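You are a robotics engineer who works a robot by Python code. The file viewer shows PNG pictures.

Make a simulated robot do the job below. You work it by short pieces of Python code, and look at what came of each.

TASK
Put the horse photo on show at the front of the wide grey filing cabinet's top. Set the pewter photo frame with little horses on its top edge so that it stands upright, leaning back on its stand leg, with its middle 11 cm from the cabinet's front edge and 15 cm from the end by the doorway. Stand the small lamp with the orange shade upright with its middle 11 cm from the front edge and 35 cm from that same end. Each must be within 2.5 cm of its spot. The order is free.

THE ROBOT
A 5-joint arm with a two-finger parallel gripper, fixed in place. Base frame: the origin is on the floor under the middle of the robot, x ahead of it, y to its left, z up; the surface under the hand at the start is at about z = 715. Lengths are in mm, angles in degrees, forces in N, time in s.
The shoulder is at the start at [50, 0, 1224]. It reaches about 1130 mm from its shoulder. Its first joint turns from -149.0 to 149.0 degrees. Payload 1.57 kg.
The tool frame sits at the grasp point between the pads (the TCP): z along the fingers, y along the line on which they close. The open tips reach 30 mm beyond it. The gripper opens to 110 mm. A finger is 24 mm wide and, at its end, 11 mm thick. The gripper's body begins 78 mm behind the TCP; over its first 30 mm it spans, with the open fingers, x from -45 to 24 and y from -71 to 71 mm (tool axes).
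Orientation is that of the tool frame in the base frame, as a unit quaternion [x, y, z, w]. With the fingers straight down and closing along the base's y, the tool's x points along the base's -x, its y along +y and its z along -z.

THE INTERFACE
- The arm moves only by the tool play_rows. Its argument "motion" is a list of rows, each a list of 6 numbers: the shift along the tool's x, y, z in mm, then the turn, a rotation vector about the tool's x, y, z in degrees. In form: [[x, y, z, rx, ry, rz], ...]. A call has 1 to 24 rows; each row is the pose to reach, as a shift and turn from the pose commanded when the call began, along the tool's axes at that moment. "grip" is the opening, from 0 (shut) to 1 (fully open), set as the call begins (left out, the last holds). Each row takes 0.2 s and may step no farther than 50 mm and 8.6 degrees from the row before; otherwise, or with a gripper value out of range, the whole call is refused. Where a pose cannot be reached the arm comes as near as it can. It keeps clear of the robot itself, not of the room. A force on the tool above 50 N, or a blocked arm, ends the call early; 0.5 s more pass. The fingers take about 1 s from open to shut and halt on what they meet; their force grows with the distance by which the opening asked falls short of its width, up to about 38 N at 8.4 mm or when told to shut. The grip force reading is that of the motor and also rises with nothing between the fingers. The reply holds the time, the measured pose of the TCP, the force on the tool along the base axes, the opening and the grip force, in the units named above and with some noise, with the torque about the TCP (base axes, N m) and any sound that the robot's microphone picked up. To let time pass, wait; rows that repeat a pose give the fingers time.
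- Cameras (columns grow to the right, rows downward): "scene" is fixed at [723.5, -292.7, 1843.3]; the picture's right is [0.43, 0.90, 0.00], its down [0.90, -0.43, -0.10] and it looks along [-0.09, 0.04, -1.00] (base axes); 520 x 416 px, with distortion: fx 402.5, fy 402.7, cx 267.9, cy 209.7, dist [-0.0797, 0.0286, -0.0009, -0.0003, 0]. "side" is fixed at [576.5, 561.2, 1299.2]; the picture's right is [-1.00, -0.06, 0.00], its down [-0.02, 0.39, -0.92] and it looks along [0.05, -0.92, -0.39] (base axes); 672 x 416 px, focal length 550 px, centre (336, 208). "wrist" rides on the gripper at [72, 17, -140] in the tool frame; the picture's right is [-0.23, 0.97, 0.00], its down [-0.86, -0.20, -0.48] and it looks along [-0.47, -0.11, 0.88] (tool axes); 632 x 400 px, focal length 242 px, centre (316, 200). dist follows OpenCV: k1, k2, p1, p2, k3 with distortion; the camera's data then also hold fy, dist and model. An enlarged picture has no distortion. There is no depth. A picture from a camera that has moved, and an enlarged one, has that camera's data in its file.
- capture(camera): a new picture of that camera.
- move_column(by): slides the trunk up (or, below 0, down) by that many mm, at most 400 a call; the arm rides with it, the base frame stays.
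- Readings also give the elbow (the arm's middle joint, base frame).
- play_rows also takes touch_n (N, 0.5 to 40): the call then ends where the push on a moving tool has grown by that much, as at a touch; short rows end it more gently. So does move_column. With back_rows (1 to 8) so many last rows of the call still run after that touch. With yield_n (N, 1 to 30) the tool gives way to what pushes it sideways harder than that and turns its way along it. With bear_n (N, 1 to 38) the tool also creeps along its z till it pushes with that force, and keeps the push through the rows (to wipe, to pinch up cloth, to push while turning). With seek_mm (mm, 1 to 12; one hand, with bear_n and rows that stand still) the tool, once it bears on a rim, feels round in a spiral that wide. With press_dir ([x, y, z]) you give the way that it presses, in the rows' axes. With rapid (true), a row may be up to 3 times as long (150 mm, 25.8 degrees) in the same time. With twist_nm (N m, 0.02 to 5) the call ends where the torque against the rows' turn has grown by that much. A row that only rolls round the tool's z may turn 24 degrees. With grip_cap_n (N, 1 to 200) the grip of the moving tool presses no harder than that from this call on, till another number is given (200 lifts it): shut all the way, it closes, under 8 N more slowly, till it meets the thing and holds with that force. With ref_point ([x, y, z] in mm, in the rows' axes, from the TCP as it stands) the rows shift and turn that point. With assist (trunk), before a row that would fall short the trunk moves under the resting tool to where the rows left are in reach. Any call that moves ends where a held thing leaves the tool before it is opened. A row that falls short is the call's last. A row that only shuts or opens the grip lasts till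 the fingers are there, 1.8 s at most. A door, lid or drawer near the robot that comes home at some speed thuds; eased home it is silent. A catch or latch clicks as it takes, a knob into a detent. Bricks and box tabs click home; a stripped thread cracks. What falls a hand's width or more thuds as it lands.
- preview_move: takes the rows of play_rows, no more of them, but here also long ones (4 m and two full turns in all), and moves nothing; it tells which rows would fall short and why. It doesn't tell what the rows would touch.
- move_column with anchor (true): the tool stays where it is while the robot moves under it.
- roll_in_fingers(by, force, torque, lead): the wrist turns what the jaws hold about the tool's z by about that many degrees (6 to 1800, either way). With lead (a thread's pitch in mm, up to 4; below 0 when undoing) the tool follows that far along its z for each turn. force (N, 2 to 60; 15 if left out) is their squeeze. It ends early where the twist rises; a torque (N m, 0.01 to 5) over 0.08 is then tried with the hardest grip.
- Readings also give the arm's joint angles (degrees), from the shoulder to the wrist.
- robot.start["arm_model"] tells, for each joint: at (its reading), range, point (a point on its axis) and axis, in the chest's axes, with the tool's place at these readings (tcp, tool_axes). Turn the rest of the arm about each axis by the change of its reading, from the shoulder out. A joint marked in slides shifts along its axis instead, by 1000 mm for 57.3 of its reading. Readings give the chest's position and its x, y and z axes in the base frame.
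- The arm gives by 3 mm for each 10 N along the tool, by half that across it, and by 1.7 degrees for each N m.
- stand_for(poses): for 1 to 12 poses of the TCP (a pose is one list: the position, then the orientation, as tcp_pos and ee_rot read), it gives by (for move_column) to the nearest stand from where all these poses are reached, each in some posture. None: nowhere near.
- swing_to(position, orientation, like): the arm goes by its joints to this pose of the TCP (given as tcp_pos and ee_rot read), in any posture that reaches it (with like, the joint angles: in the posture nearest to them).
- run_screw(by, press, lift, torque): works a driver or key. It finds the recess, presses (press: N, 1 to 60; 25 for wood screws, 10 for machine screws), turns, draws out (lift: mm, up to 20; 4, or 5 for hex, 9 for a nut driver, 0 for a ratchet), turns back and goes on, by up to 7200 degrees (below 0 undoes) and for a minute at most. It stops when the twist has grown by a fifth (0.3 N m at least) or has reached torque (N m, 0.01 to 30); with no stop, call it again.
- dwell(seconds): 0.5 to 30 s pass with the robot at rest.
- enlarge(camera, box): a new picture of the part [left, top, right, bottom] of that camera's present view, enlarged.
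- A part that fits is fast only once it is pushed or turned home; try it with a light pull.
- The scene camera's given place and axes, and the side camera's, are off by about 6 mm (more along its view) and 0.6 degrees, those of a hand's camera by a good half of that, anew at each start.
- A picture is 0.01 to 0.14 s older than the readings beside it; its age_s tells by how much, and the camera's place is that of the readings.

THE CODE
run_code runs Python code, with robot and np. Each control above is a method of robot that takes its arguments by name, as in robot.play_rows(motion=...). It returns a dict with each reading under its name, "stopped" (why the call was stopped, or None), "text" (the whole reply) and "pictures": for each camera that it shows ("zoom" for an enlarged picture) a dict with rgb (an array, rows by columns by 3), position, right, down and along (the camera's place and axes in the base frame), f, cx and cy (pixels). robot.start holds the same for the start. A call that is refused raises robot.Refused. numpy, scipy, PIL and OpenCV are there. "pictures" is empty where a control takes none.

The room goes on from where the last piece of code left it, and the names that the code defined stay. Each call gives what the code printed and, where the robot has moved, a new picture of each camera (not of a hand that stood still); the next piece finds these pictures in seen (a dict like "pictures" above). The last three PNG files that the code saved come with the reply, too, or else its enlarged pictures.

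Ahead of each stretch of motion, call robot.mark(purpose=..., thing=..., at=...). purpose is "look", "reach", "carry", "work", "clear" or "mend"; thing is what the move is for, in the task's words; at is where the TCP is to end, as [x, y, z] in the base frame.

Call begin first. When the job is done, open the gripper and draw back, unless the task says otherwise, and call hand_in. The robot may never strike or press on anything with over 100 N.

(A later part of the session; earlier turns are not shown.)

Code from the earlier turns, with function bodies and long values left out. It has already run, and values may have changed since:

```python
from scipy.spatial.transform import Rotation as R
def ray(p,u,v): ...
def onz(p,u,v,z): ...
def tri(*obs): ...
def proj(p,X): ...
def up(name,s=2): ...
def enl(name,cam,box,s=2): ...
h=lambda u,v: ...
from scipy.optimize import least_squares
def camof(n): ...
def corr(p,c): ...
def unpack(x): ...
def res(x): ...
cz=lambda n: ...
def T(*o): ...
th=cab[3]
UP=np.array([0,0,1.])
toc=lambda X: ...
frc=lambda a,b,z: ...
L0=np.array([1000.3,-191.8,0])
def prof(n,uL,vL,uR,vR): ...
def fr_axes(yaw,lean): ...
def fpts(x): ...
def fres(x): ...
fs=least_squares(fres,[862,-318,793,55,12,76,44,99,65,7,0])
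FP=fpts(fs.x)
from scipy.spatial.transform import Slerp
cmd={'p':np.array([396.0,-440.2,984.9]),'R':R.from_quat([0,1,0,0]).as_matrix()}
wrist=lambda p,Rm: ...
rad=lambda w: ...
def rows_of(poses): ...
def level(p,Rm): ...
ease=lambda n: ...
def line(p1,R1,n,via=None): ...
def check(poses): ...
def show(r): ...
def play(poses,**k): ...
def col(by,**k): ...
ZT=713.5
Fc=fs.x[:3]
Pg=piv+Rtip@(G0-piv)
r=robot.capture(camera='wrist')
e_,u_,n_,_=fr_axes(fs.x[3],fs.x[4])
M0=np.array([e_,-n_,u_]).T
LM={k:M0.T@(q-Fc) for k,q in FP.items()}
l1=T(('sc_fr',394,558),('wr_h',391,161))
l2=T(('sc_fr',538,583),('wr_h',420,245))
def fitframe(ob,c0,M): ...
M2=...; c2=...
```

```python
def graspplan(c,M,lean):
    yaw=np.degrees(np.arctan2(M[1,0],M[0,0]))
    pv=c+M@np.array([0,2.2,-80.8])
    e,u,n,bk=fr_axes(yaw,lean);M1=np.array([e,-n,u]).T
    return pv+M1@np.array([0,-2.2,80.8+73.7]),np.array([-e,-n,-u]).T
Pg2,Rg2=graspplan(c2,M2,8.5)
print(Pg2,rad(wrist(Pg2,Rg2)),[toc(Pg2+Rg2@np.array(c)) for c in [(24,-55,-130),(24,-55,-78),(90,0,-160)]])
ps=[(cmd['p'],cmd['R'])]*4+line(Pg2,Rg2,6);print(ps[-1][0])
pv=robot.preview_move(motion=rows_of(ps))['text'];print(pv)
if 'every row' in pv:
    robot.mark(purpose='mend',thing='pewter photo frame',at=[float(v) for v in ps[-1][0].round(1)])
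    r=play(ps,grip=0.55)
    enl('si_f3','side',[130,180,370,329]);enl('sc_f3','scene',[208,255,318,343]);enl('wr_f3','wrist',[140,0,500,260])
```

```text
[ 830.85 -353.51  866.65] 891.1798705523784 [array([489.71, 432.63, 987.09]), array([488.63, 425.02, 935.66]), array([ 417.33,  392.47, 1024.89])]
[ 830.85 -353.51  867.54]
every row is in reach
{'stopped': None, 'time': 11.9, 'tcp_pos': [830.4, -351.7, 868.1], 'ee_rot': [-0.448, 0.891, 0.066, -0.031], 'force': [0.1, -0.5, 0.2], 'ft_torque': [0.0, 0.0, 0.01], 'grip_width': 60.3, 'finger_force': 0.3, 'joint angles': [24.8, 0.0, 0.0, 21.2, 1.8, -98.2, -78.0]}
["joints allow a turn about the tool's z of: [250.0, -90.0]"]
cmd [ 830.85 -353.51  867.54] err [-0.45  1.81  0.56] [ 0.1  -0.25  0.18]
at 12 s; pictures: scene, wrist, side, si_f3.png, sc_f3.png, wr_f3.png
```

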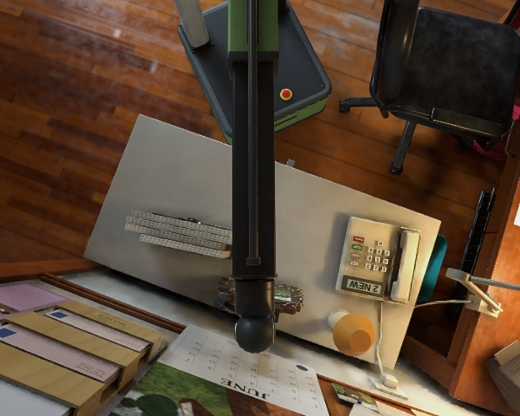

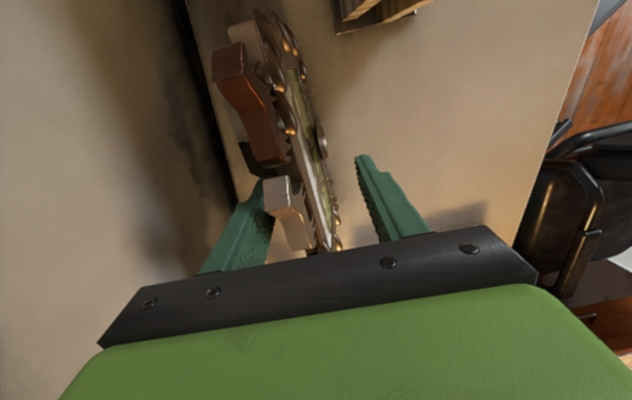

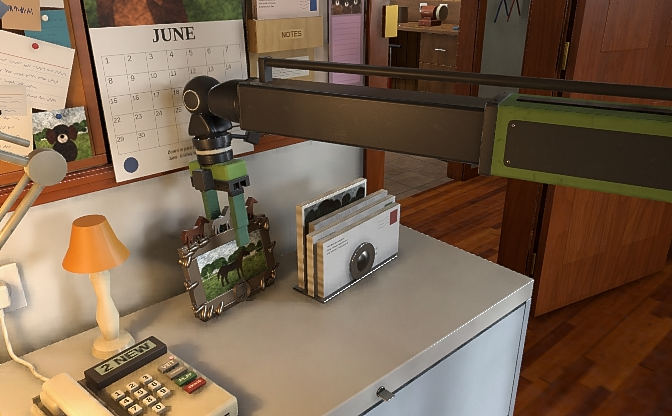

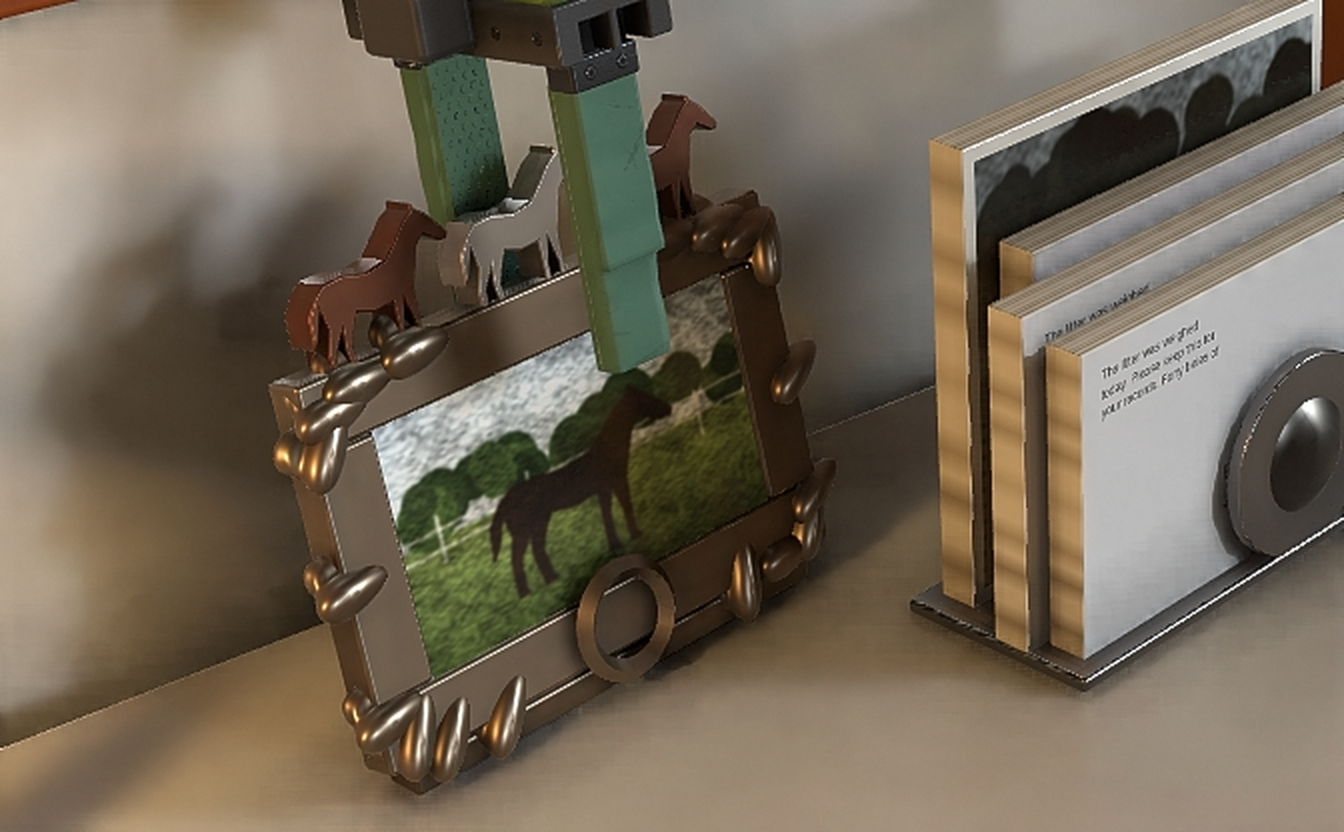

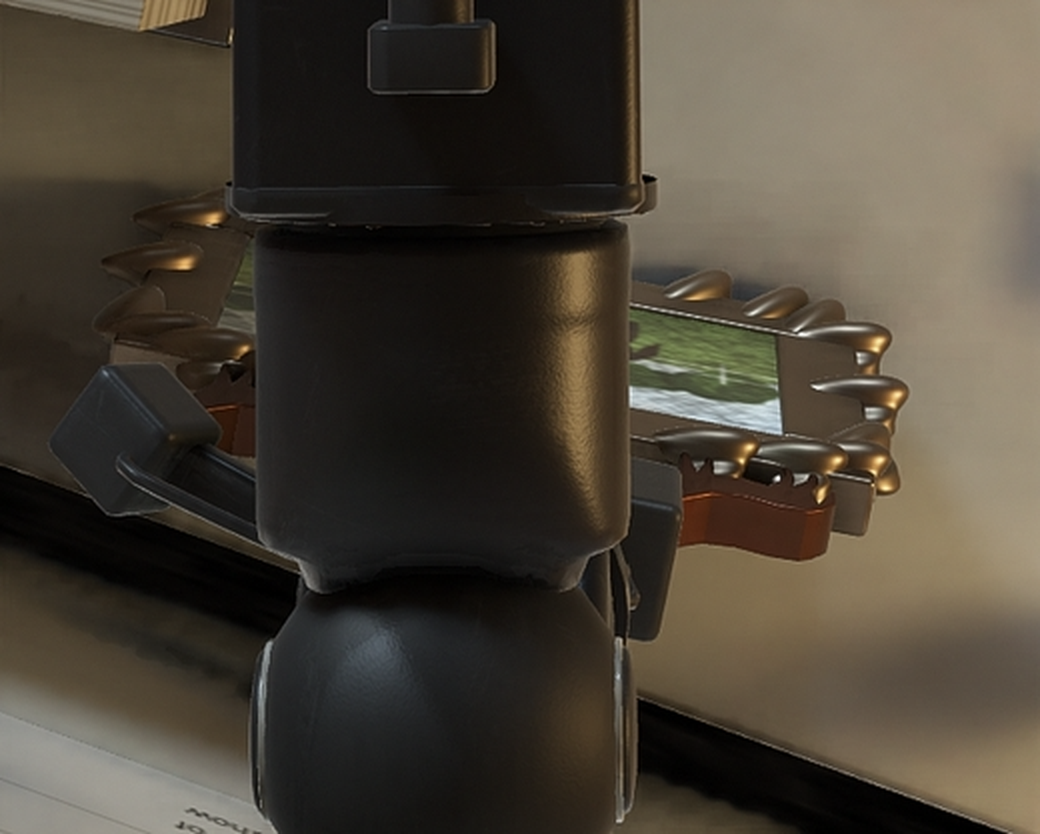

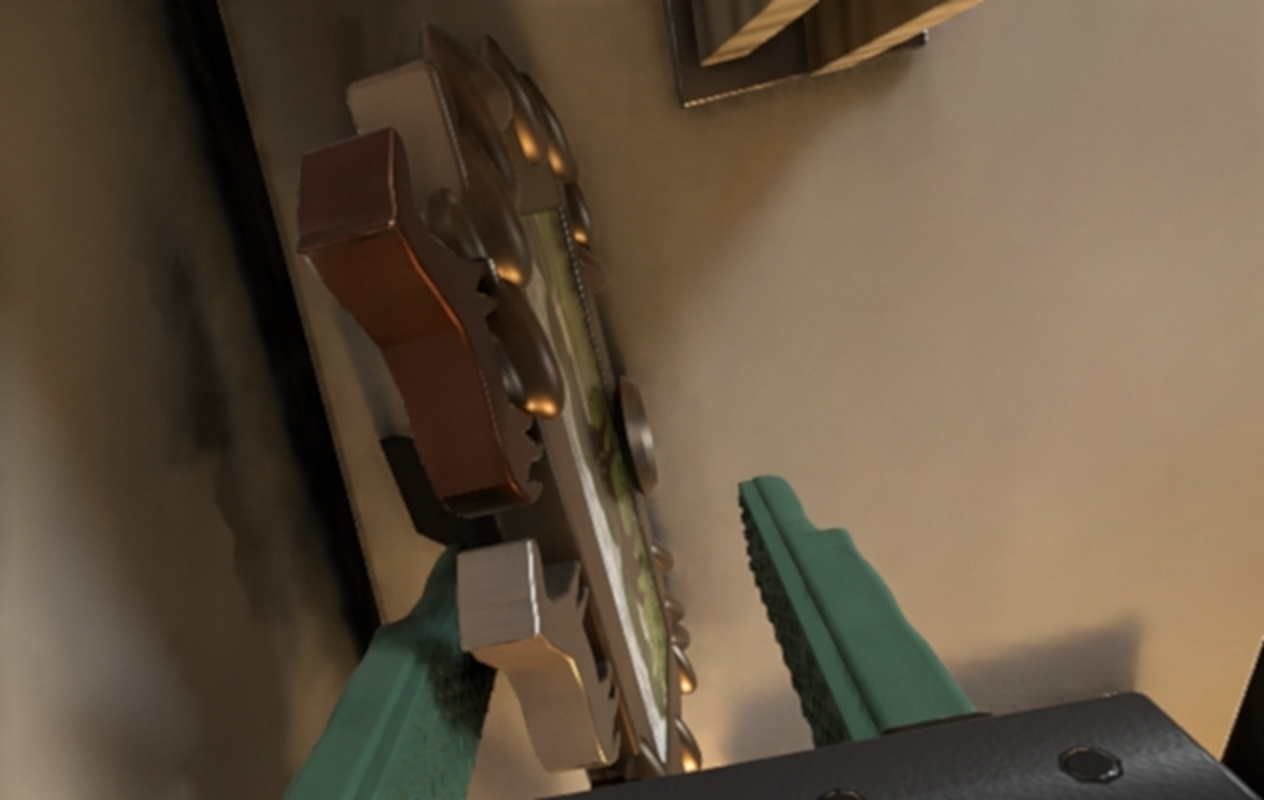

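```python
c3,M3=fitframe([('ptl','si_f3',371,431),('ptr','si_f3',720,276),('pbl','si_f3',432,679),('pbr','si_f3',769,497),('tlb','si_f3',268,385),('tlf','si_f3',294,393),('foot','si_f3',419,795),('ear','si_f3',552,148),
 ('ptl','sc_f3',783,436),('pbl','sc_f3',775,336),('tlb','sc_f3',866,536),('ear','wr_f3',540,637),('earb','wr_f3',461,650),('leg1','wr_f3',381,438),('trb','wr_f3',347,84),('trf','wr_f3',426,59)],c2,M2)
print('TCP in frame',M3.T@(np.array(r['tcp_pos'])-c3))
robot.mark(purpose='reach',thing='pewter photo frame',at=[float(v) for v in cmd['p'].round(1)])
r=play([(cmd['p'],cmd['R'])],grip=0.0,grip_cap_n=25)
enl('si_f4','side',[130,180,370,329]);enl('sc_f4','scene',[208,255,318,343]);enl('wr_f4','wrist',[140,0,500,260])
```

```text
centre [ 827.98 -350.81  792.5 ] cab [502.98 352.44 792.5 ] yaw 54.2 roll -0.0 lean 11.8 maxres 1.2
TCP in frame [ 0.65 12.97 74.52]
{'stopped': None, 'time': 14.1, 'tcp_pos': [830.4, -352.0, 867.7], 'ee_rot': [-0.448, 0.891, 0.066, -0.031], 'force': [-0.8, -0.1, -0.3], 'ft_torque': [0.02, -0.02, 0.02], 'grip_width': 15.8, 'finger_force': 23.6, 'joint angles': [24.8, 0.0, 0.0, 21.2, 1.8, -98.2, -78.1]}
['mean force: [0.14, -0.27, 0.06]', "joints allow a turn about the tool's z of: [250.0, -90.0]"]
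cmd [ 830.85 -353.51  867.54] err [-0.45  1.51  0.16] [ 0.1  -0.25  0.18]
at 14 s; pictures: scene, wrist, side, si_f4.png, sc_f4.png, wr_f4.png
```

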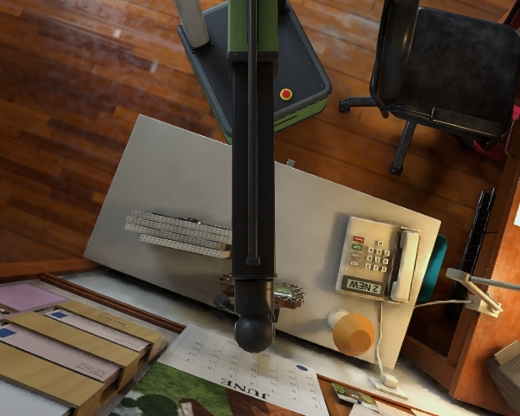

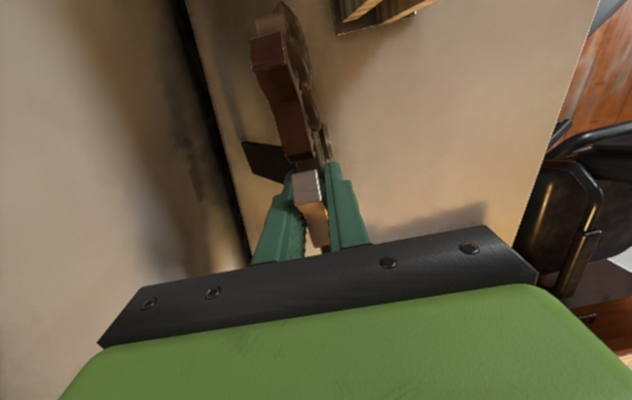

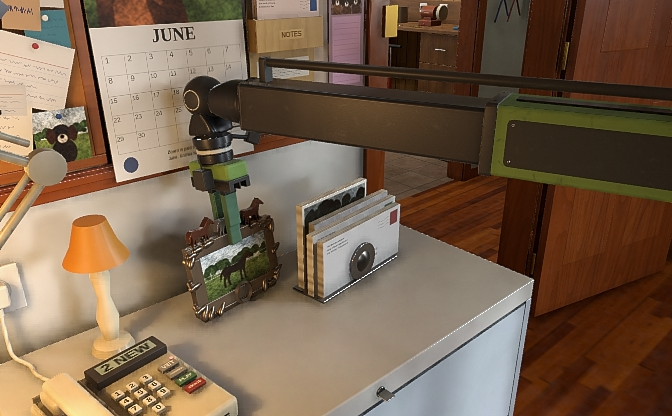

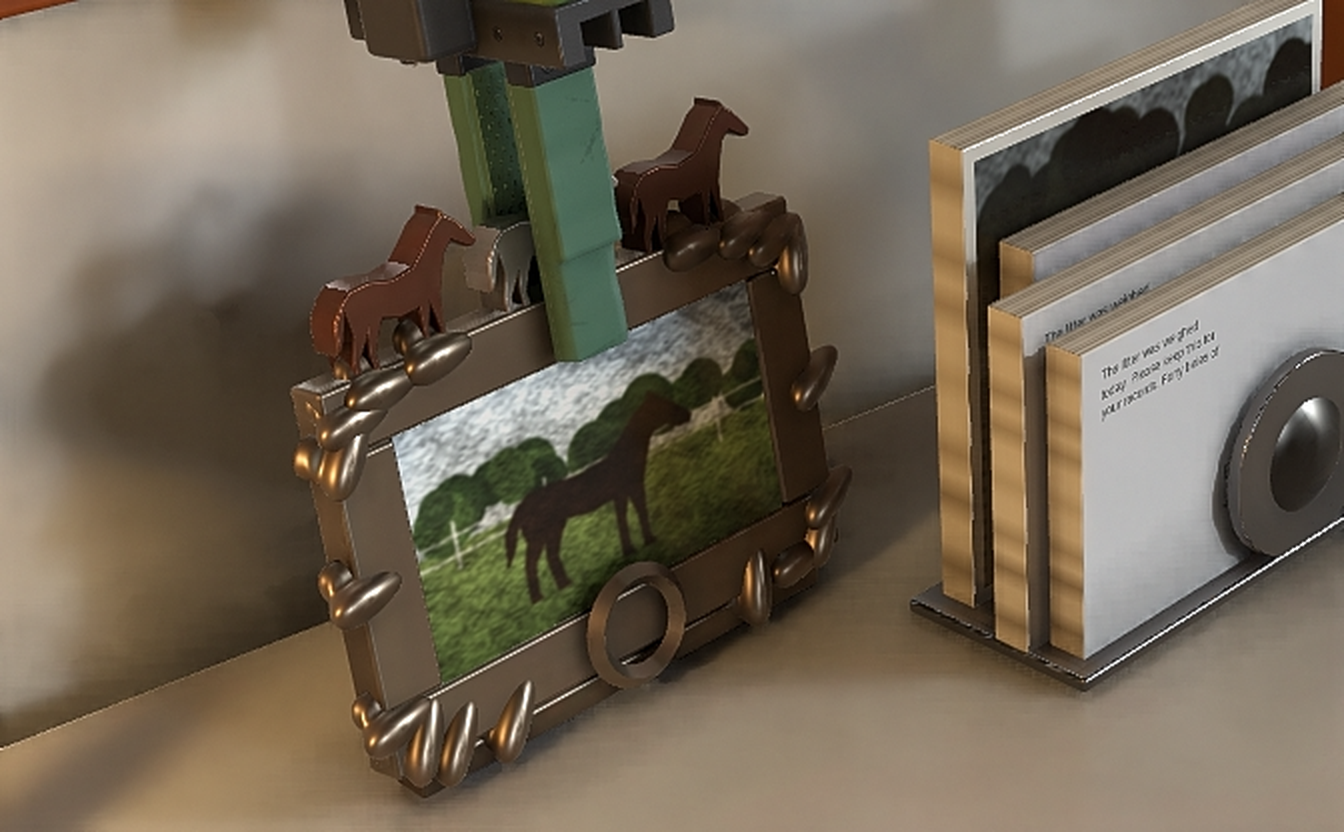

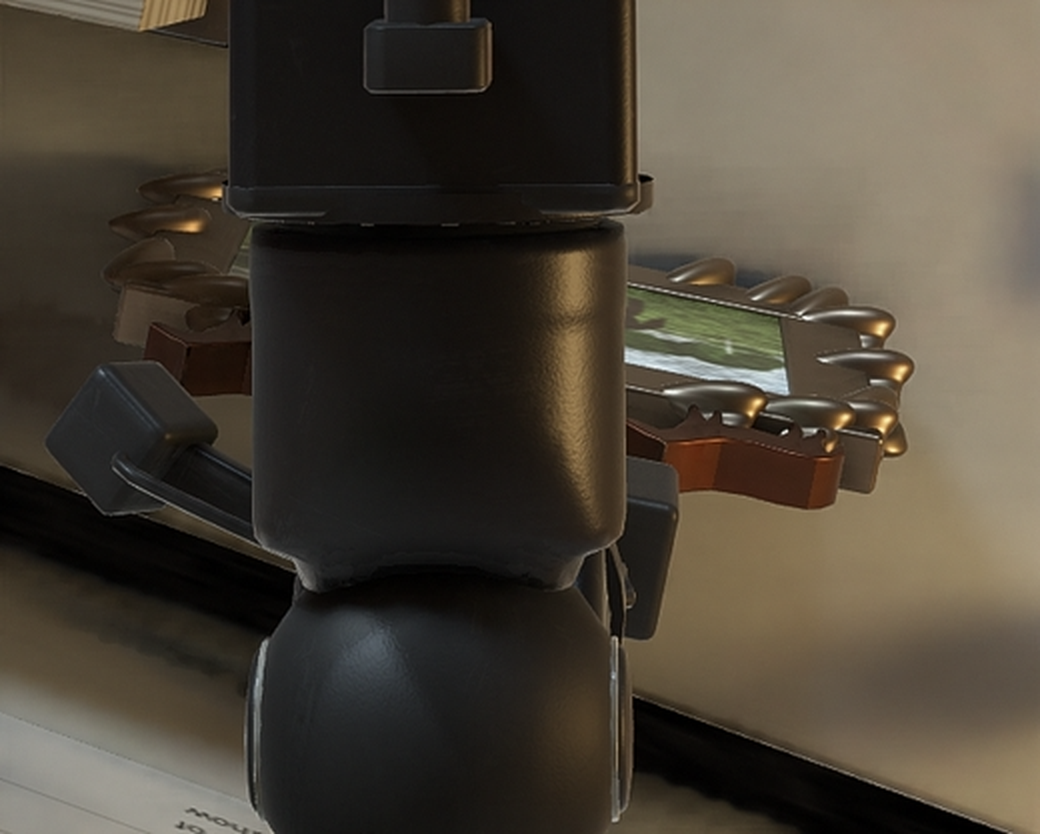

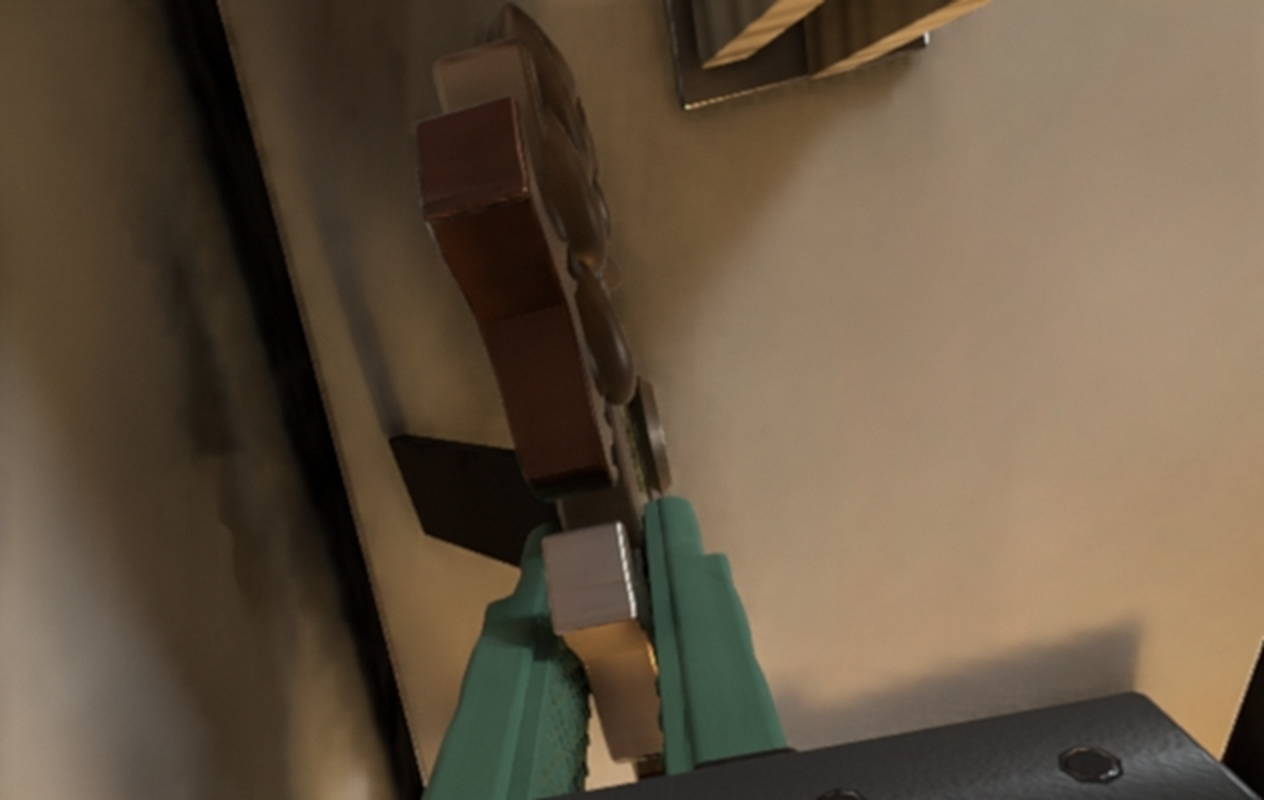

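```python
c4,M4=fitframe([('ptl','si_f4',392,438),('ptr','si_f4',747,280),('pbl','si_f4',443,685),('pbr','si_f4',783,502),('tlb','si_f4',291,389),('tlf','si_f4',319,398),('foot','si_f4',424,799),('trf','si_f4',785,198),
 ('ptl','sc_f4',790,396),('pbl','sc_f4',780,319),('tlb','sc_f4',876,494),('trb','sc_f4',113,339),('ear','wr_f4',637,620),('earb','wr_f4',554,632),('leg1','wr_f4',389,438),('leg2','wr_f4',424,533),('trb','wr_f4',433,61),('trf','wr_f4',521,38)],c3,M3)
pm=np.array(r['tcp_pos']);Rm=R.from_quat(r['ee_rot']).as_matrix()
cH=Rm.T@(c4-pm);MH=Rm.T@M4;print(cH,MH)
robot.mark(purpose='carry',thing='pewter photo frame',at=[float(v) for v in (cmd['p']+60*UP).round(1)])
r=col(60)
enl('si_f5','side',[130,150,370,299]);enl('sc_f5','scene',[208,255,318,343]);enl('wr_f5','wrist',[140,0,500,260])
```

```text
centre [ 820.85 -345.63  793.89] cab [501.62 343.73 793.89] yaw 53.5 roll -0.1 lean 8.2 maxres 1.4
[ 0.88  0.61 74.69] [[-1.    0.   -0.01]
 [ 0.    1.    0.  ]
 [ 0.01  0.   -1.  ]]
{'stopped': None, 'time': 15.3, 'tcp_pos': [830.1, -352.5, 930.3], 'ee_rot': [-0.448, 0.891, 0.065, -0.032], 'force': [0.6, 0.7, -4.9], 'ft_torque': [-0.01, -0.04, -0.02], 'grip_width': 15.8, 'finger_force': 23.0, 'joint angles': [24.8, 0.0, 0.0, 21.2, 1.7, -98.1, -78.1]}
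[]
cmd [ 830.85 -353.51  927.54] err [-0.75  1.01  2.76] [-0.06 -0.19  0.19]
at 15 s; pictures: scene, wrist, side, si_f5.png, sc_f5.png, wr_f5.png
```

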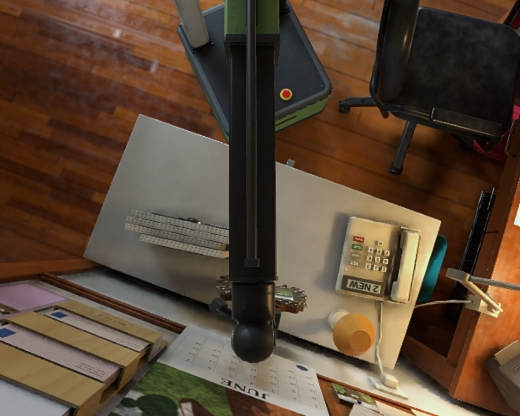

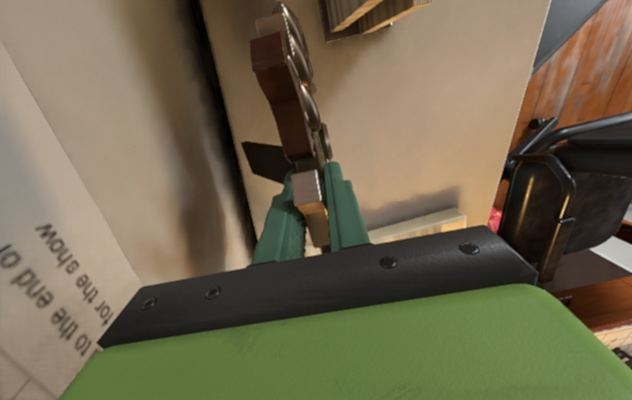

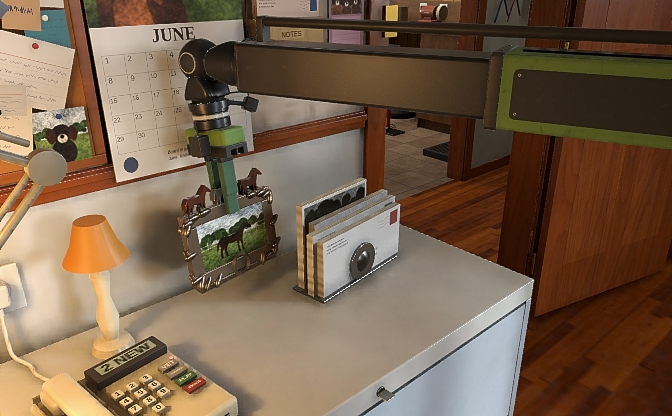

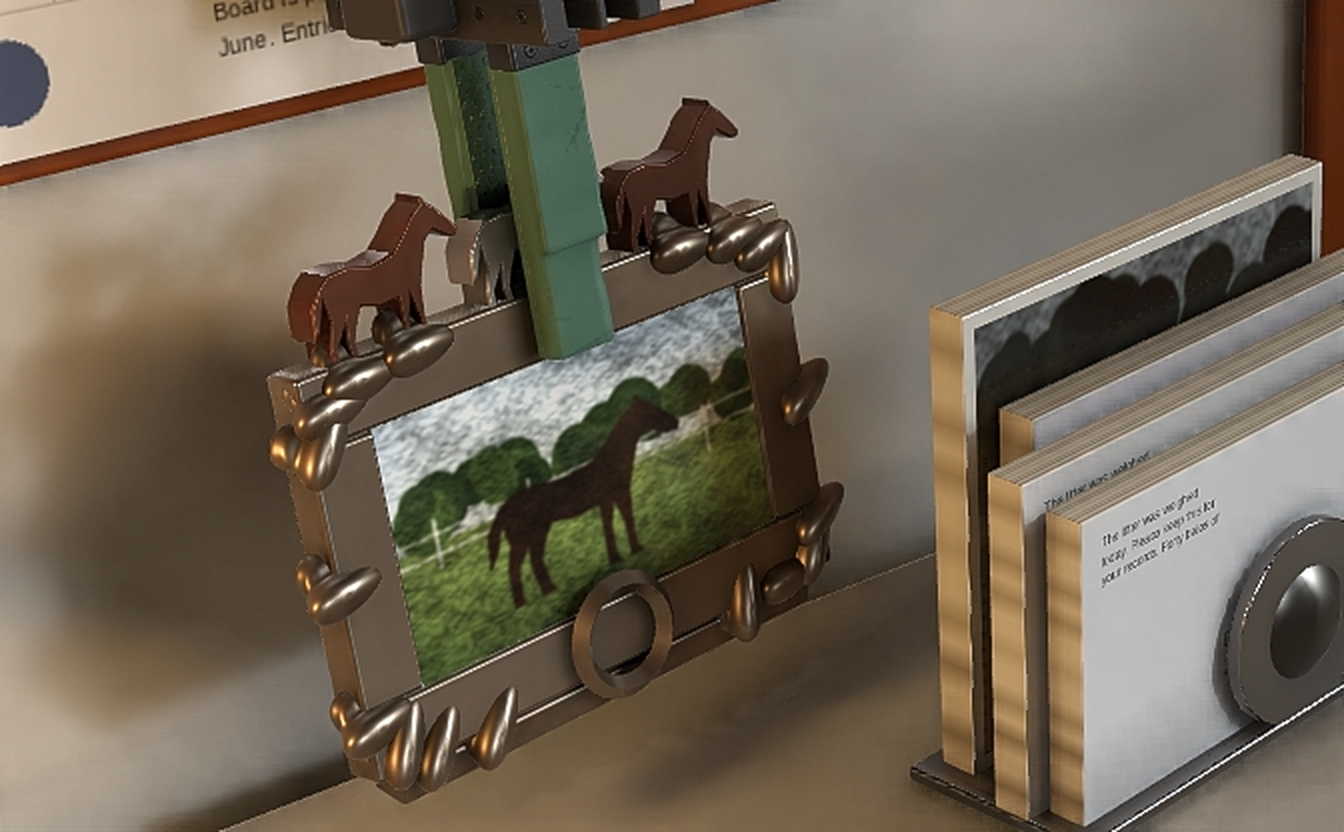

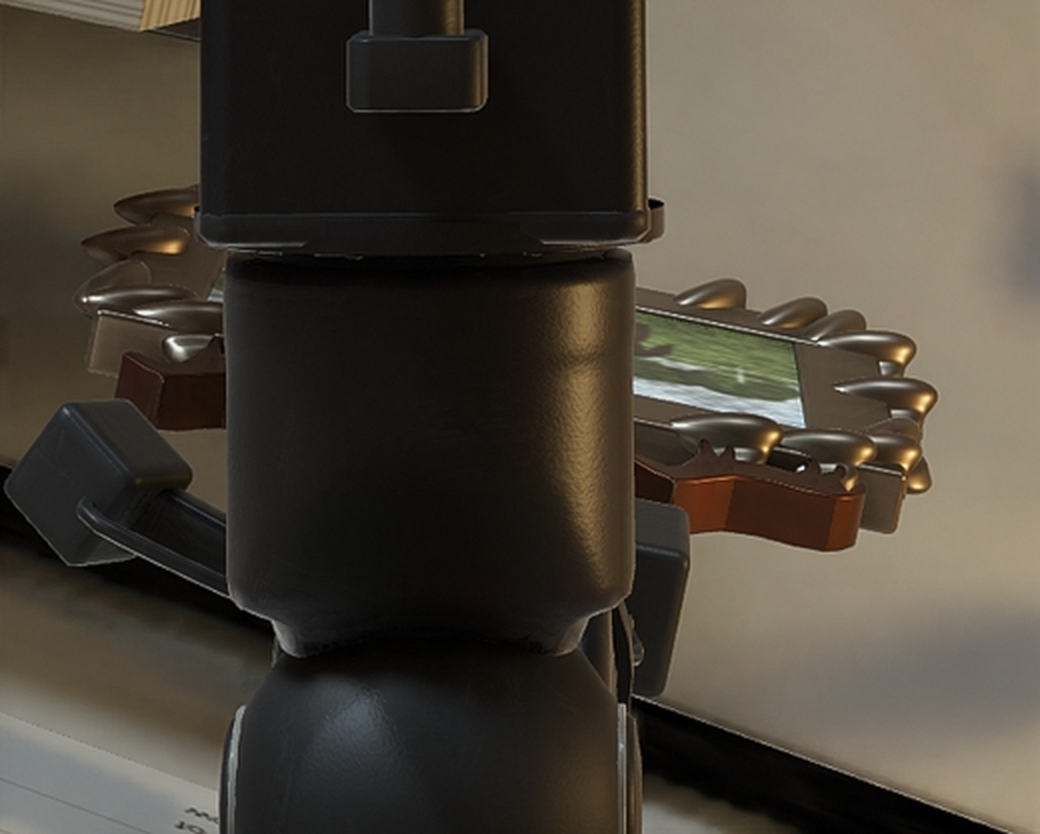

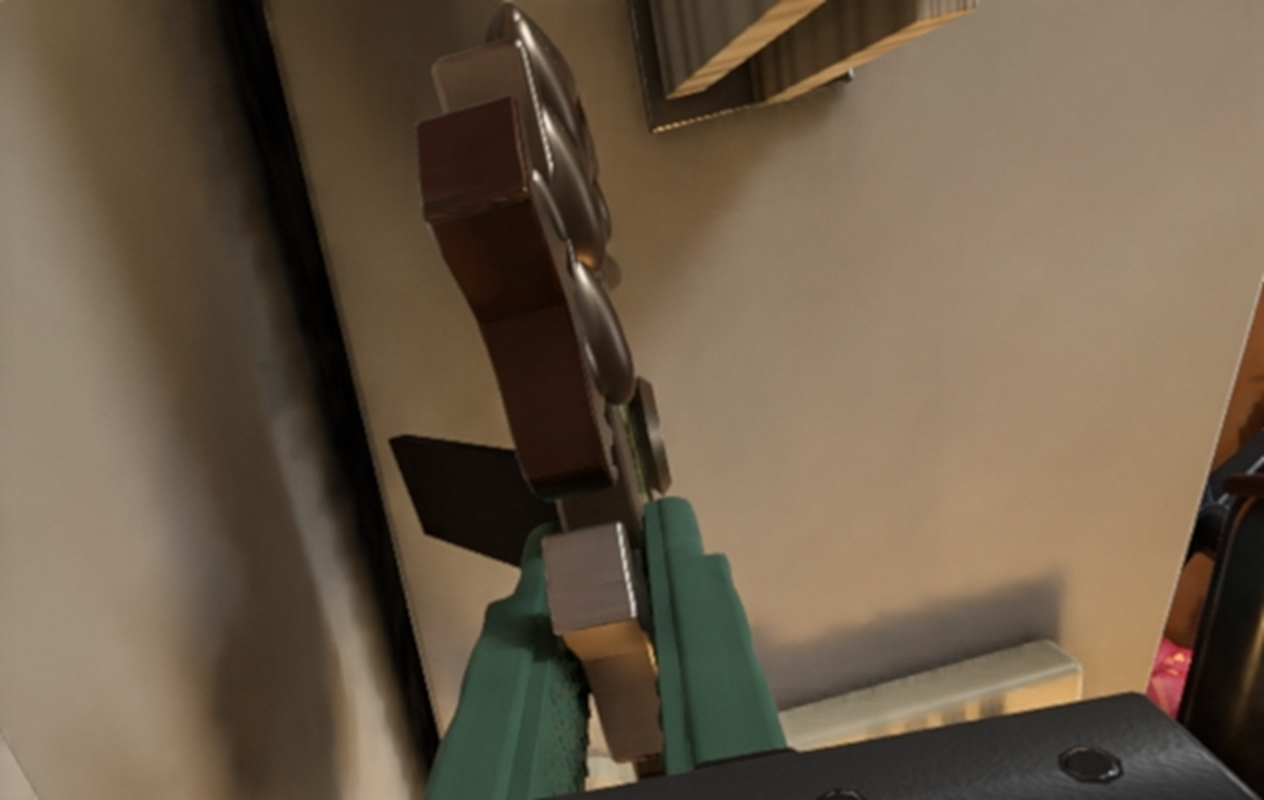

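```python
from scipy.spatial.distance import cdist
from math import comb
e,u,n,bk=fr_axes(np.degrees(th),11.5);Mt=np.array([e,-n,u]).T
Rt=Mt@MH.T;Pt=frc(150,102,792.4)-Rt@cH
print(Pt,toc(Pt))
def bez(ctrl,R1,n,ramp=.25,rs=None):
    ctrl=np.array([cmd['p']]+ctrl);ctrl[:,2]=0;k=len(ctrl)-1;t=np.linspace(0,1,400)
    Q=sum(comb(k,i)*((1-t)**(k-i)*t**i)[:,None]*ctrl[i] for i in range(k+1))
    s=np.r_[0,np.cumsum(np.linalg.norm(np.diff(Q,axis=0),axis=1))];s/=s[-1]
    tt=(np.arange(n)+.5)/n;v=np.sin(np.pi/2*np.minimum(1,np.minimum(tt,1-tt)/ramp));ss=np.cumsum(v)/v.sum()
    sl=Slerp([0,1],R.from_matrix([cmd['R'],R1]))
    return [level(np.array([np.interp(x,s,Q[:,j]) for j in range(3)]),sl(min(x if rs is None else rs(x),1)).as_matrix()) for x in ss]
def poly(pts):
    pts=np.array(pts,float);return np.concatenate([np.linspace(a,b,60) for a,b in zip(pts,np.roll(pts,-1,0))])
rkb=toc(onz(cz('sc_l'),845/2,774/2,718));print(rkb)
rack=poly([(387,220),rkb[:2],(152,322),(120,300),(127,255)])
ph=[toc(onz(cz('sc_ph'),u/2,v/2,735))[:2] for u,v in [(186,130),(535,195),(475,560),(120,488)]];print(ph);phone=poly(ph)
outl=np.concatenate([poly([(-106,14,z),(106,14,z),(106,-8,z),(-106,-8,z)]) for z in (-80,0,66)]+[poly([(-20,-83,-62),(20,-83,-62)]),poly([(-90,-7,108),(90,-7,108)])])
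ps=bez([frc(570,250,0),frc(600,20,0),frc(380,85,0),Pt],Rt,24)
for p,Rm_ in ps:
    W=np.array([toc(q)[:2] for q in (p+Rm_@cH)+outl@(Rm_@MH).T])
    print(toc(p).round(0),'rack',cdist(W,rack).min().round(0),'phone',cdist(W,phone).min().round(0),'lamp',(cdist(W,[toc(L0)[:2]]).min()-50).round(0),round(rad(wrist(p,Rm_))))
check(ps)
```

```text
[ 412.92 -434.8   865.41] [150.5  117.75 865.41]
[397.37 302.3  718.  ]
[array([662.22,  80.82]), array([865.01,  48.56]), array([895.41, 258.32]), array([691.85, 287.89])]
[505. 353. 928.] rack 28.0 phone 89.0 lamp 78.0 889
[511. 342. 928.] rack 18.0 phone 81.0 lamp 74.0 881
[520. 325. 928.] rack 11.0 phone 70.0 lamp 71.0 869
[529. 302. 928.] rack 23.0 phone 58.0 lamp 73.0 851
[537. 275. 928.] rack 35.0 phone 45.0 lamp 84.0 830
[543. 244. 928.] rack 45.0 phone 35.0 lamp 103.0 805
[545. 213. 928.] rack 51.0 phone 29.0 lamp 128.0 778
[541. 182. 928.] rack 53.0 phone 28.0 lamp 157.0 749
[530. 152. 928.] rack 64.0 phone 34.0 lamp 187.0 719
[511. 128. 928.] rack 80.0 phone 49.0 lamp 217.0 688
[486. 110. 928.] rack 92.0 phone 73.0 lamp 244.0 661
[456.  98. 929.] rack 82.0 phone 101.0 lamp 268.0 640
[426.  92. 929.] rack 73.0 phone 131.0 lamp 291.0 623
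[394.  90. 929.] rack 73.0 phone 163.0 lamp 311.0 611
[363.  90. 929.] rack 74.0 phone 194.0 lamp 332.0 602
[332.  92. 929.] rack 77.0 phone 225.0 lamp 353.0 597
[300.  96. 929.] rack 78.0 phone 257.0 lamp 374.0 595
[269. 100. 929.] rack 78.0 phone 288.0 lamp 396.0 595
[239. 104. 929.] rack 78.0 phone 319.0 lamp 418.0 598
[210. 109. 930.] rack 78.0 phone 347.0 lamp 440.0 602
[185. 113. 930.] rack 78.0 phone 372.0 lamp 459.0 606
[166. 115. 930.] rack 78.0 phone 390.0 lamp 474.0 610
[155. 117. 930.] rack 78.0 phone 402.0 lamp 484.0 613
[150. 118. 930.] rack 78.0 phone 406.0 lamp 487.0 614
max step 31.4 0.4 radius 595 889
every row is in reach
at 15 s; pictures: scene, wrist, side
```

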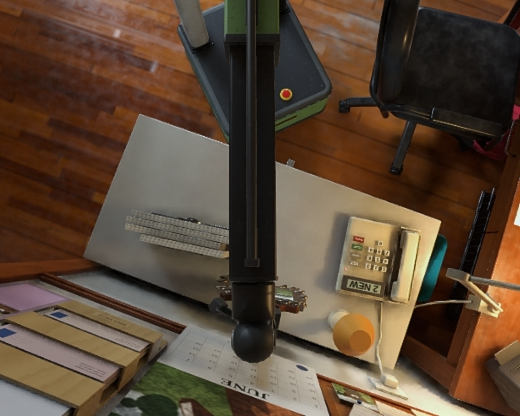

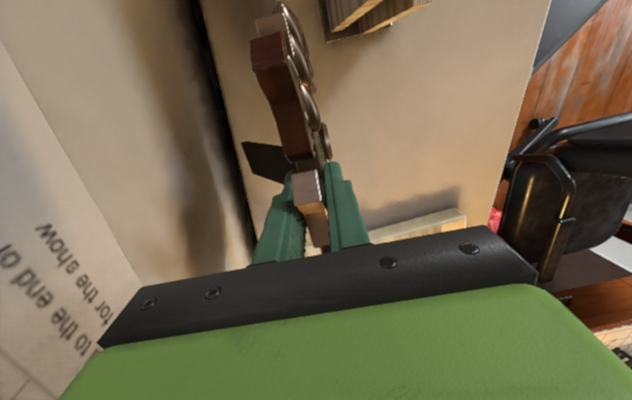

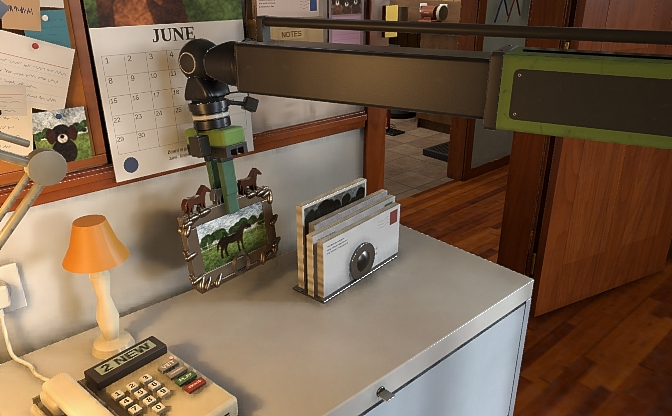

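```python
ps=bez([frc(590,335,0),frc(560,20,0),frc(420,100,0),Pt],Rt,24)
cl=[]
for p,Rm_ in ps:
    W=np.array([toc(q)[:2] for q in (p+Rm_@cH)+outl@(Rm_@MH).T])
    cl.append([cdist(W,rack).min(),cdist(W,phone).min(),cdist(W,[toc(L0)[:2]]).min()-50])
cl=np.array(cl);print(cl.min(0),[tuple(toc(p)[:2].round(0)) for p,_ in ps[::3]])
pv=robot.preview_move(motion=rows_of(ps))['text'];print(pv)
if cl.min()>22 and 'every row' in pv:
    robot.mark(purpose='carry',thing='pewter photo frame',at=[float(v) for v in Pt.round(1)])
    r=play(ps)
    enl('si_f6','side',[330,140,570,320]);enl('sc_f6','scene',[80,100,240,228]);enl('wr_f6','wrist',[140,0,500,260])
```

```text
[23.18 32.36 58.57] [(np.float64(507.0), np.float64(355.0)), (np.float64(539.0), np.float64(313.0)), (np.float64(543.0), np.float64(225.0)), (np.float64(502.0), np.float64(144.0)), (np.float64(420.0), np.float64(105.0)), (np.float64(328.0), np.float64(102.0)), (np.float64(237.0), np.float64(110.0)), (np.float64(166.0), np.float64(117.0))]
every row is in reach
{'stopped': None, 'time': 20.6, 'tcp_pos': [413.3, -433.8, 931.8], 'ee_rot': [-0.381, 0.919, 0.094, -0.037], 'force': [-0.4, 0.0, -5.3], 'ft_torque': [-0.03, -0.02, 0.01], 'grip_width': 15.8, 'finger_force': 23.4, 'joint angles': [49.8, 0.0, 0.0, 5.3, -0.8, -101.7, -94.8]}
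["joints allow a turn about the tool's z of: [260.0, -70.0]"]
cmd [ 412.92 -434.8   929.88] err [0.38 1.   1.92] [-0.12 -0.04  0.05]
at 21 s; pictures: scene, wrist, side, si_f6.png, sc_f6.png, wr_f6.png
```

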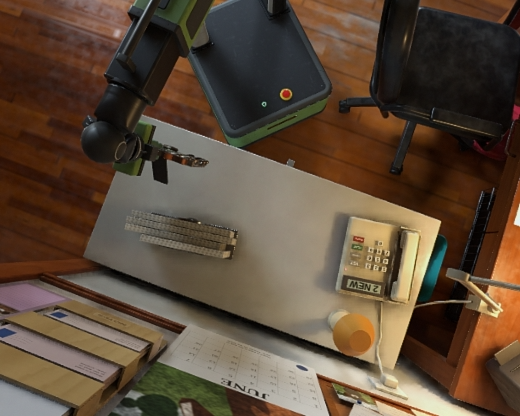

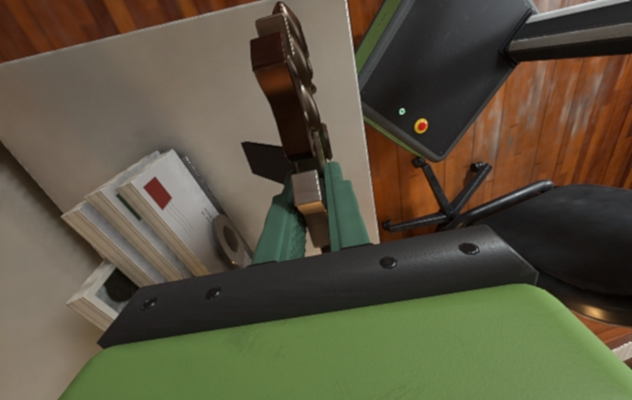

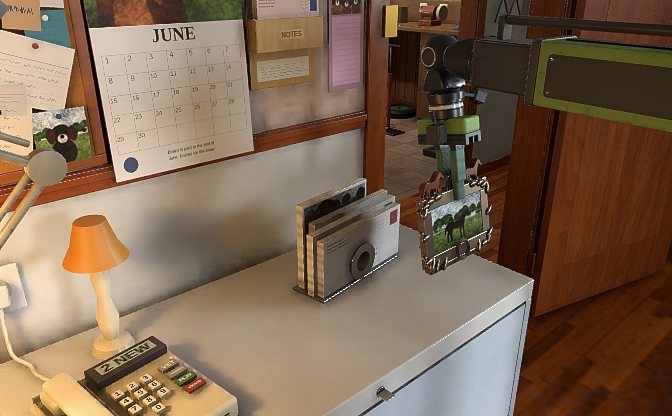

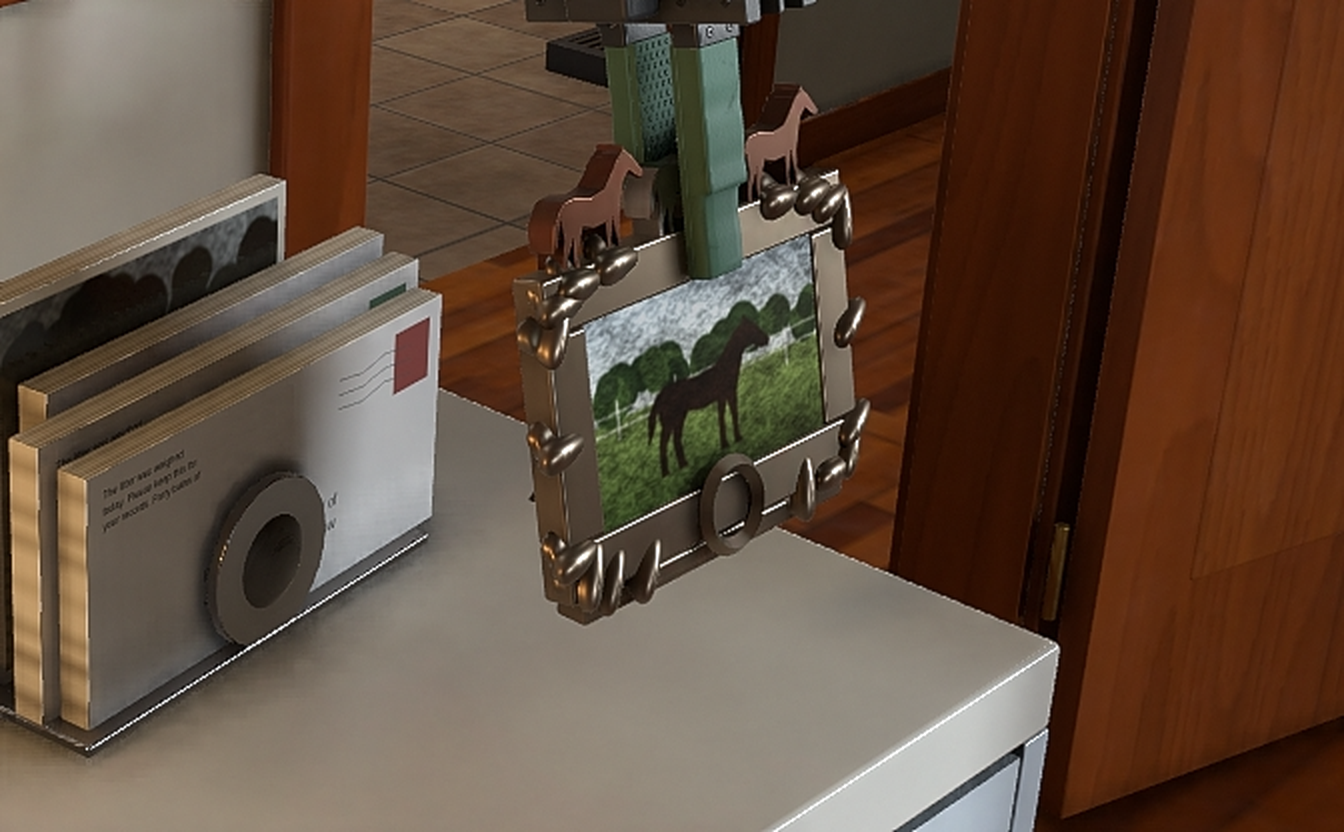

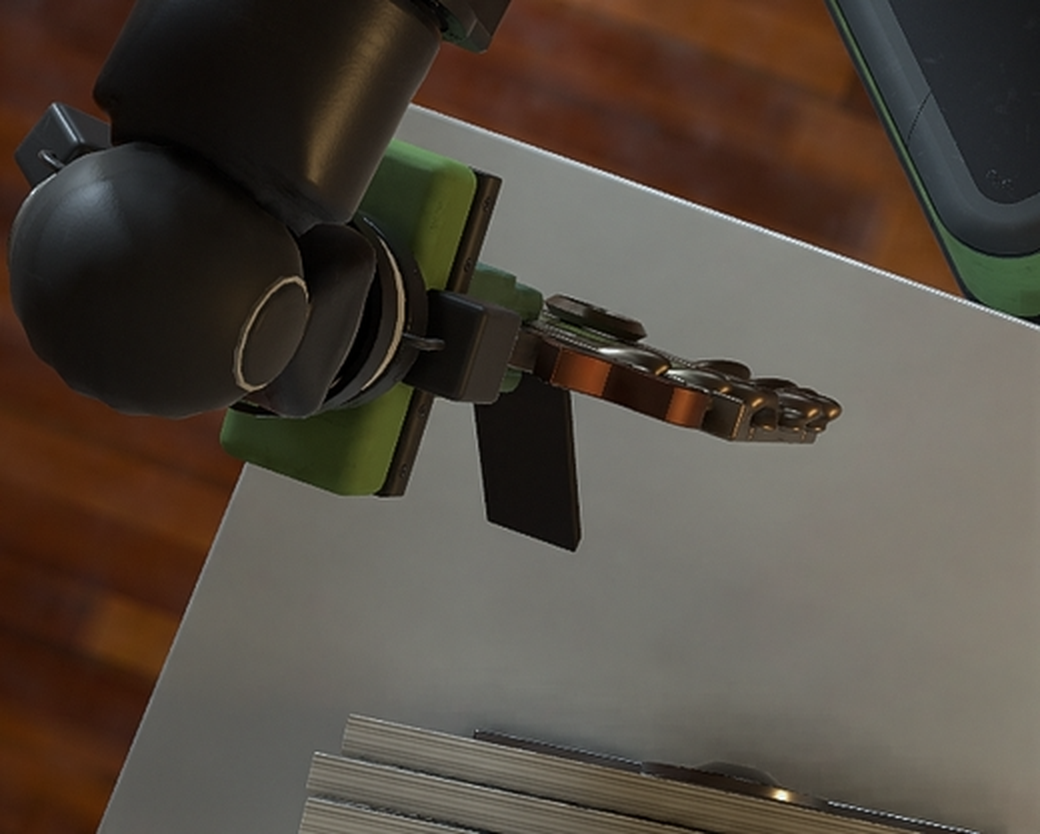

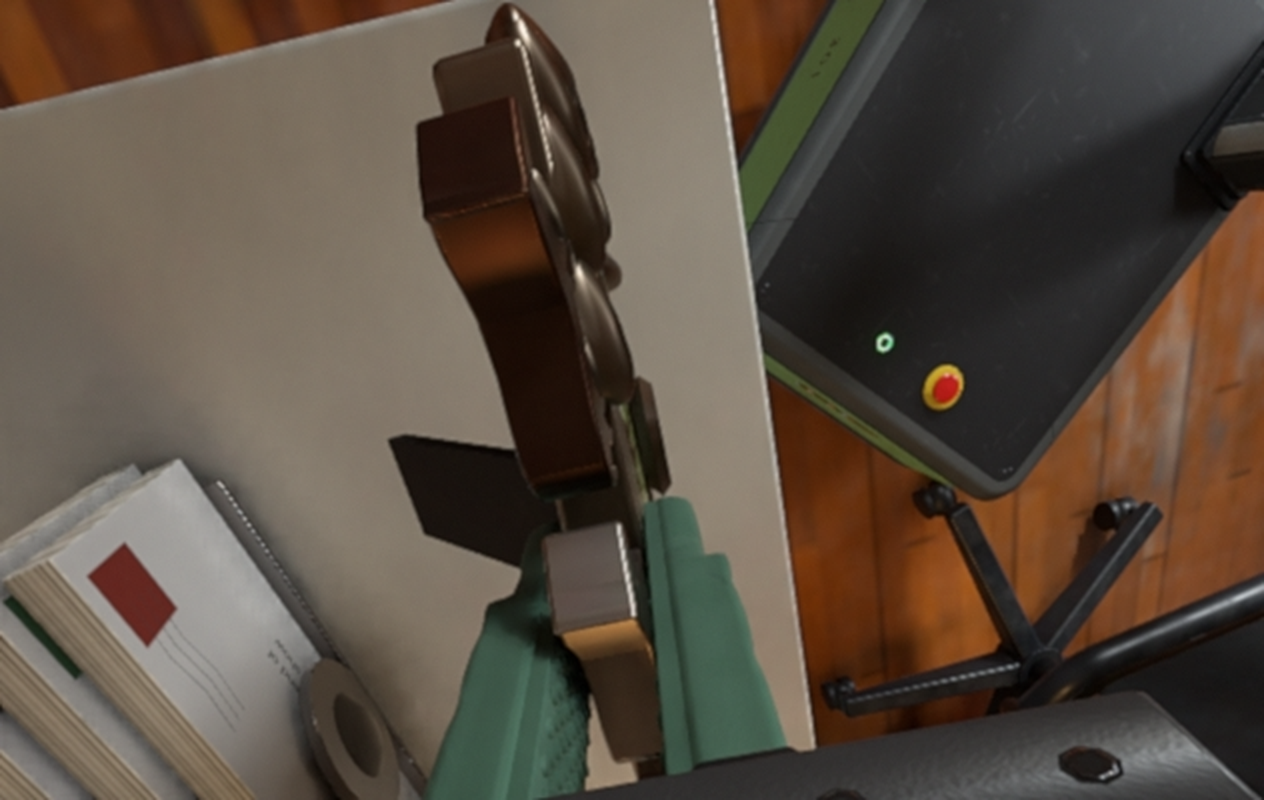

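```python
ed=[toc(onz(cz('wr_f6'),u/2,v/2,ZT)) for u,v in [(0,109),(455,0),(715,0),(815,748)]];print(ed)
c6,M6=fitframe([('ptl','si_f6',583,325),('ptr','si_f6',809,234),('pbl','si_f6',607,532),('pbr','si_f6',823,424),('tlb','si_f6',513,281),('tlf','si_f6',542,283),('foot','si_f6',584,625),('trf','si_f6',836,171),('leg1','sc_f6',487,519),('leg2','sc_f6',576,551),('tlb','sc_f6',733,440)],Pt,Mt)
if max(abs(ed[0][0]),abs(ed[1][0]),abs(ed[2][1]),abs(ed[3][1]))<7:
    robot.mark(purpose='carry',thing='pewter photo frame',at=[float(v) for v in Pt.round(1)])
    r=col(-69,touch_n=4)
    enl('si_f7','side',[330,160,570,340])
```

```text
[array([ -1.3 , 265.31, 713.5 ]), array([ -0.84,  98.04, 713.5 ]), array([ 18.03,  -1.33, 713.5 ]), array([401.34,  -0.43, 713.5 ])]
centre [ 401.95 -422.84  857.56] cab [151.22 101.54 857.56] yaw 45.1 roll 0.2 lean 11.8 maxres 1.0
{'stopped': 'the force on the tool changed by as much as was asked; the commanded pose is now the measured one', 'time': 25.3, 'tcp_pos': [411.4, -433.7, 868.7], 'ee_rot': [-0.381, 0.919, 0.096, -0.038], 'force': [-0.7, -0.6, -4.1], 'ft_torque': [-0.05, -0.05, 0.01], 'grip_width': 15.8, 'finger_force': 23.3, 'joint angles': [49.8, 0.0, 0.0, 5.4, -0.8, -101.7, -94.9]}
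[]
cmd [ 412.92 -434.8   868.7 ] err [-1.52  1.1   0.  ] [0.04 0.16 0.05]
at 25 s; pictures: scene, wrist, side, si_f7.png
```

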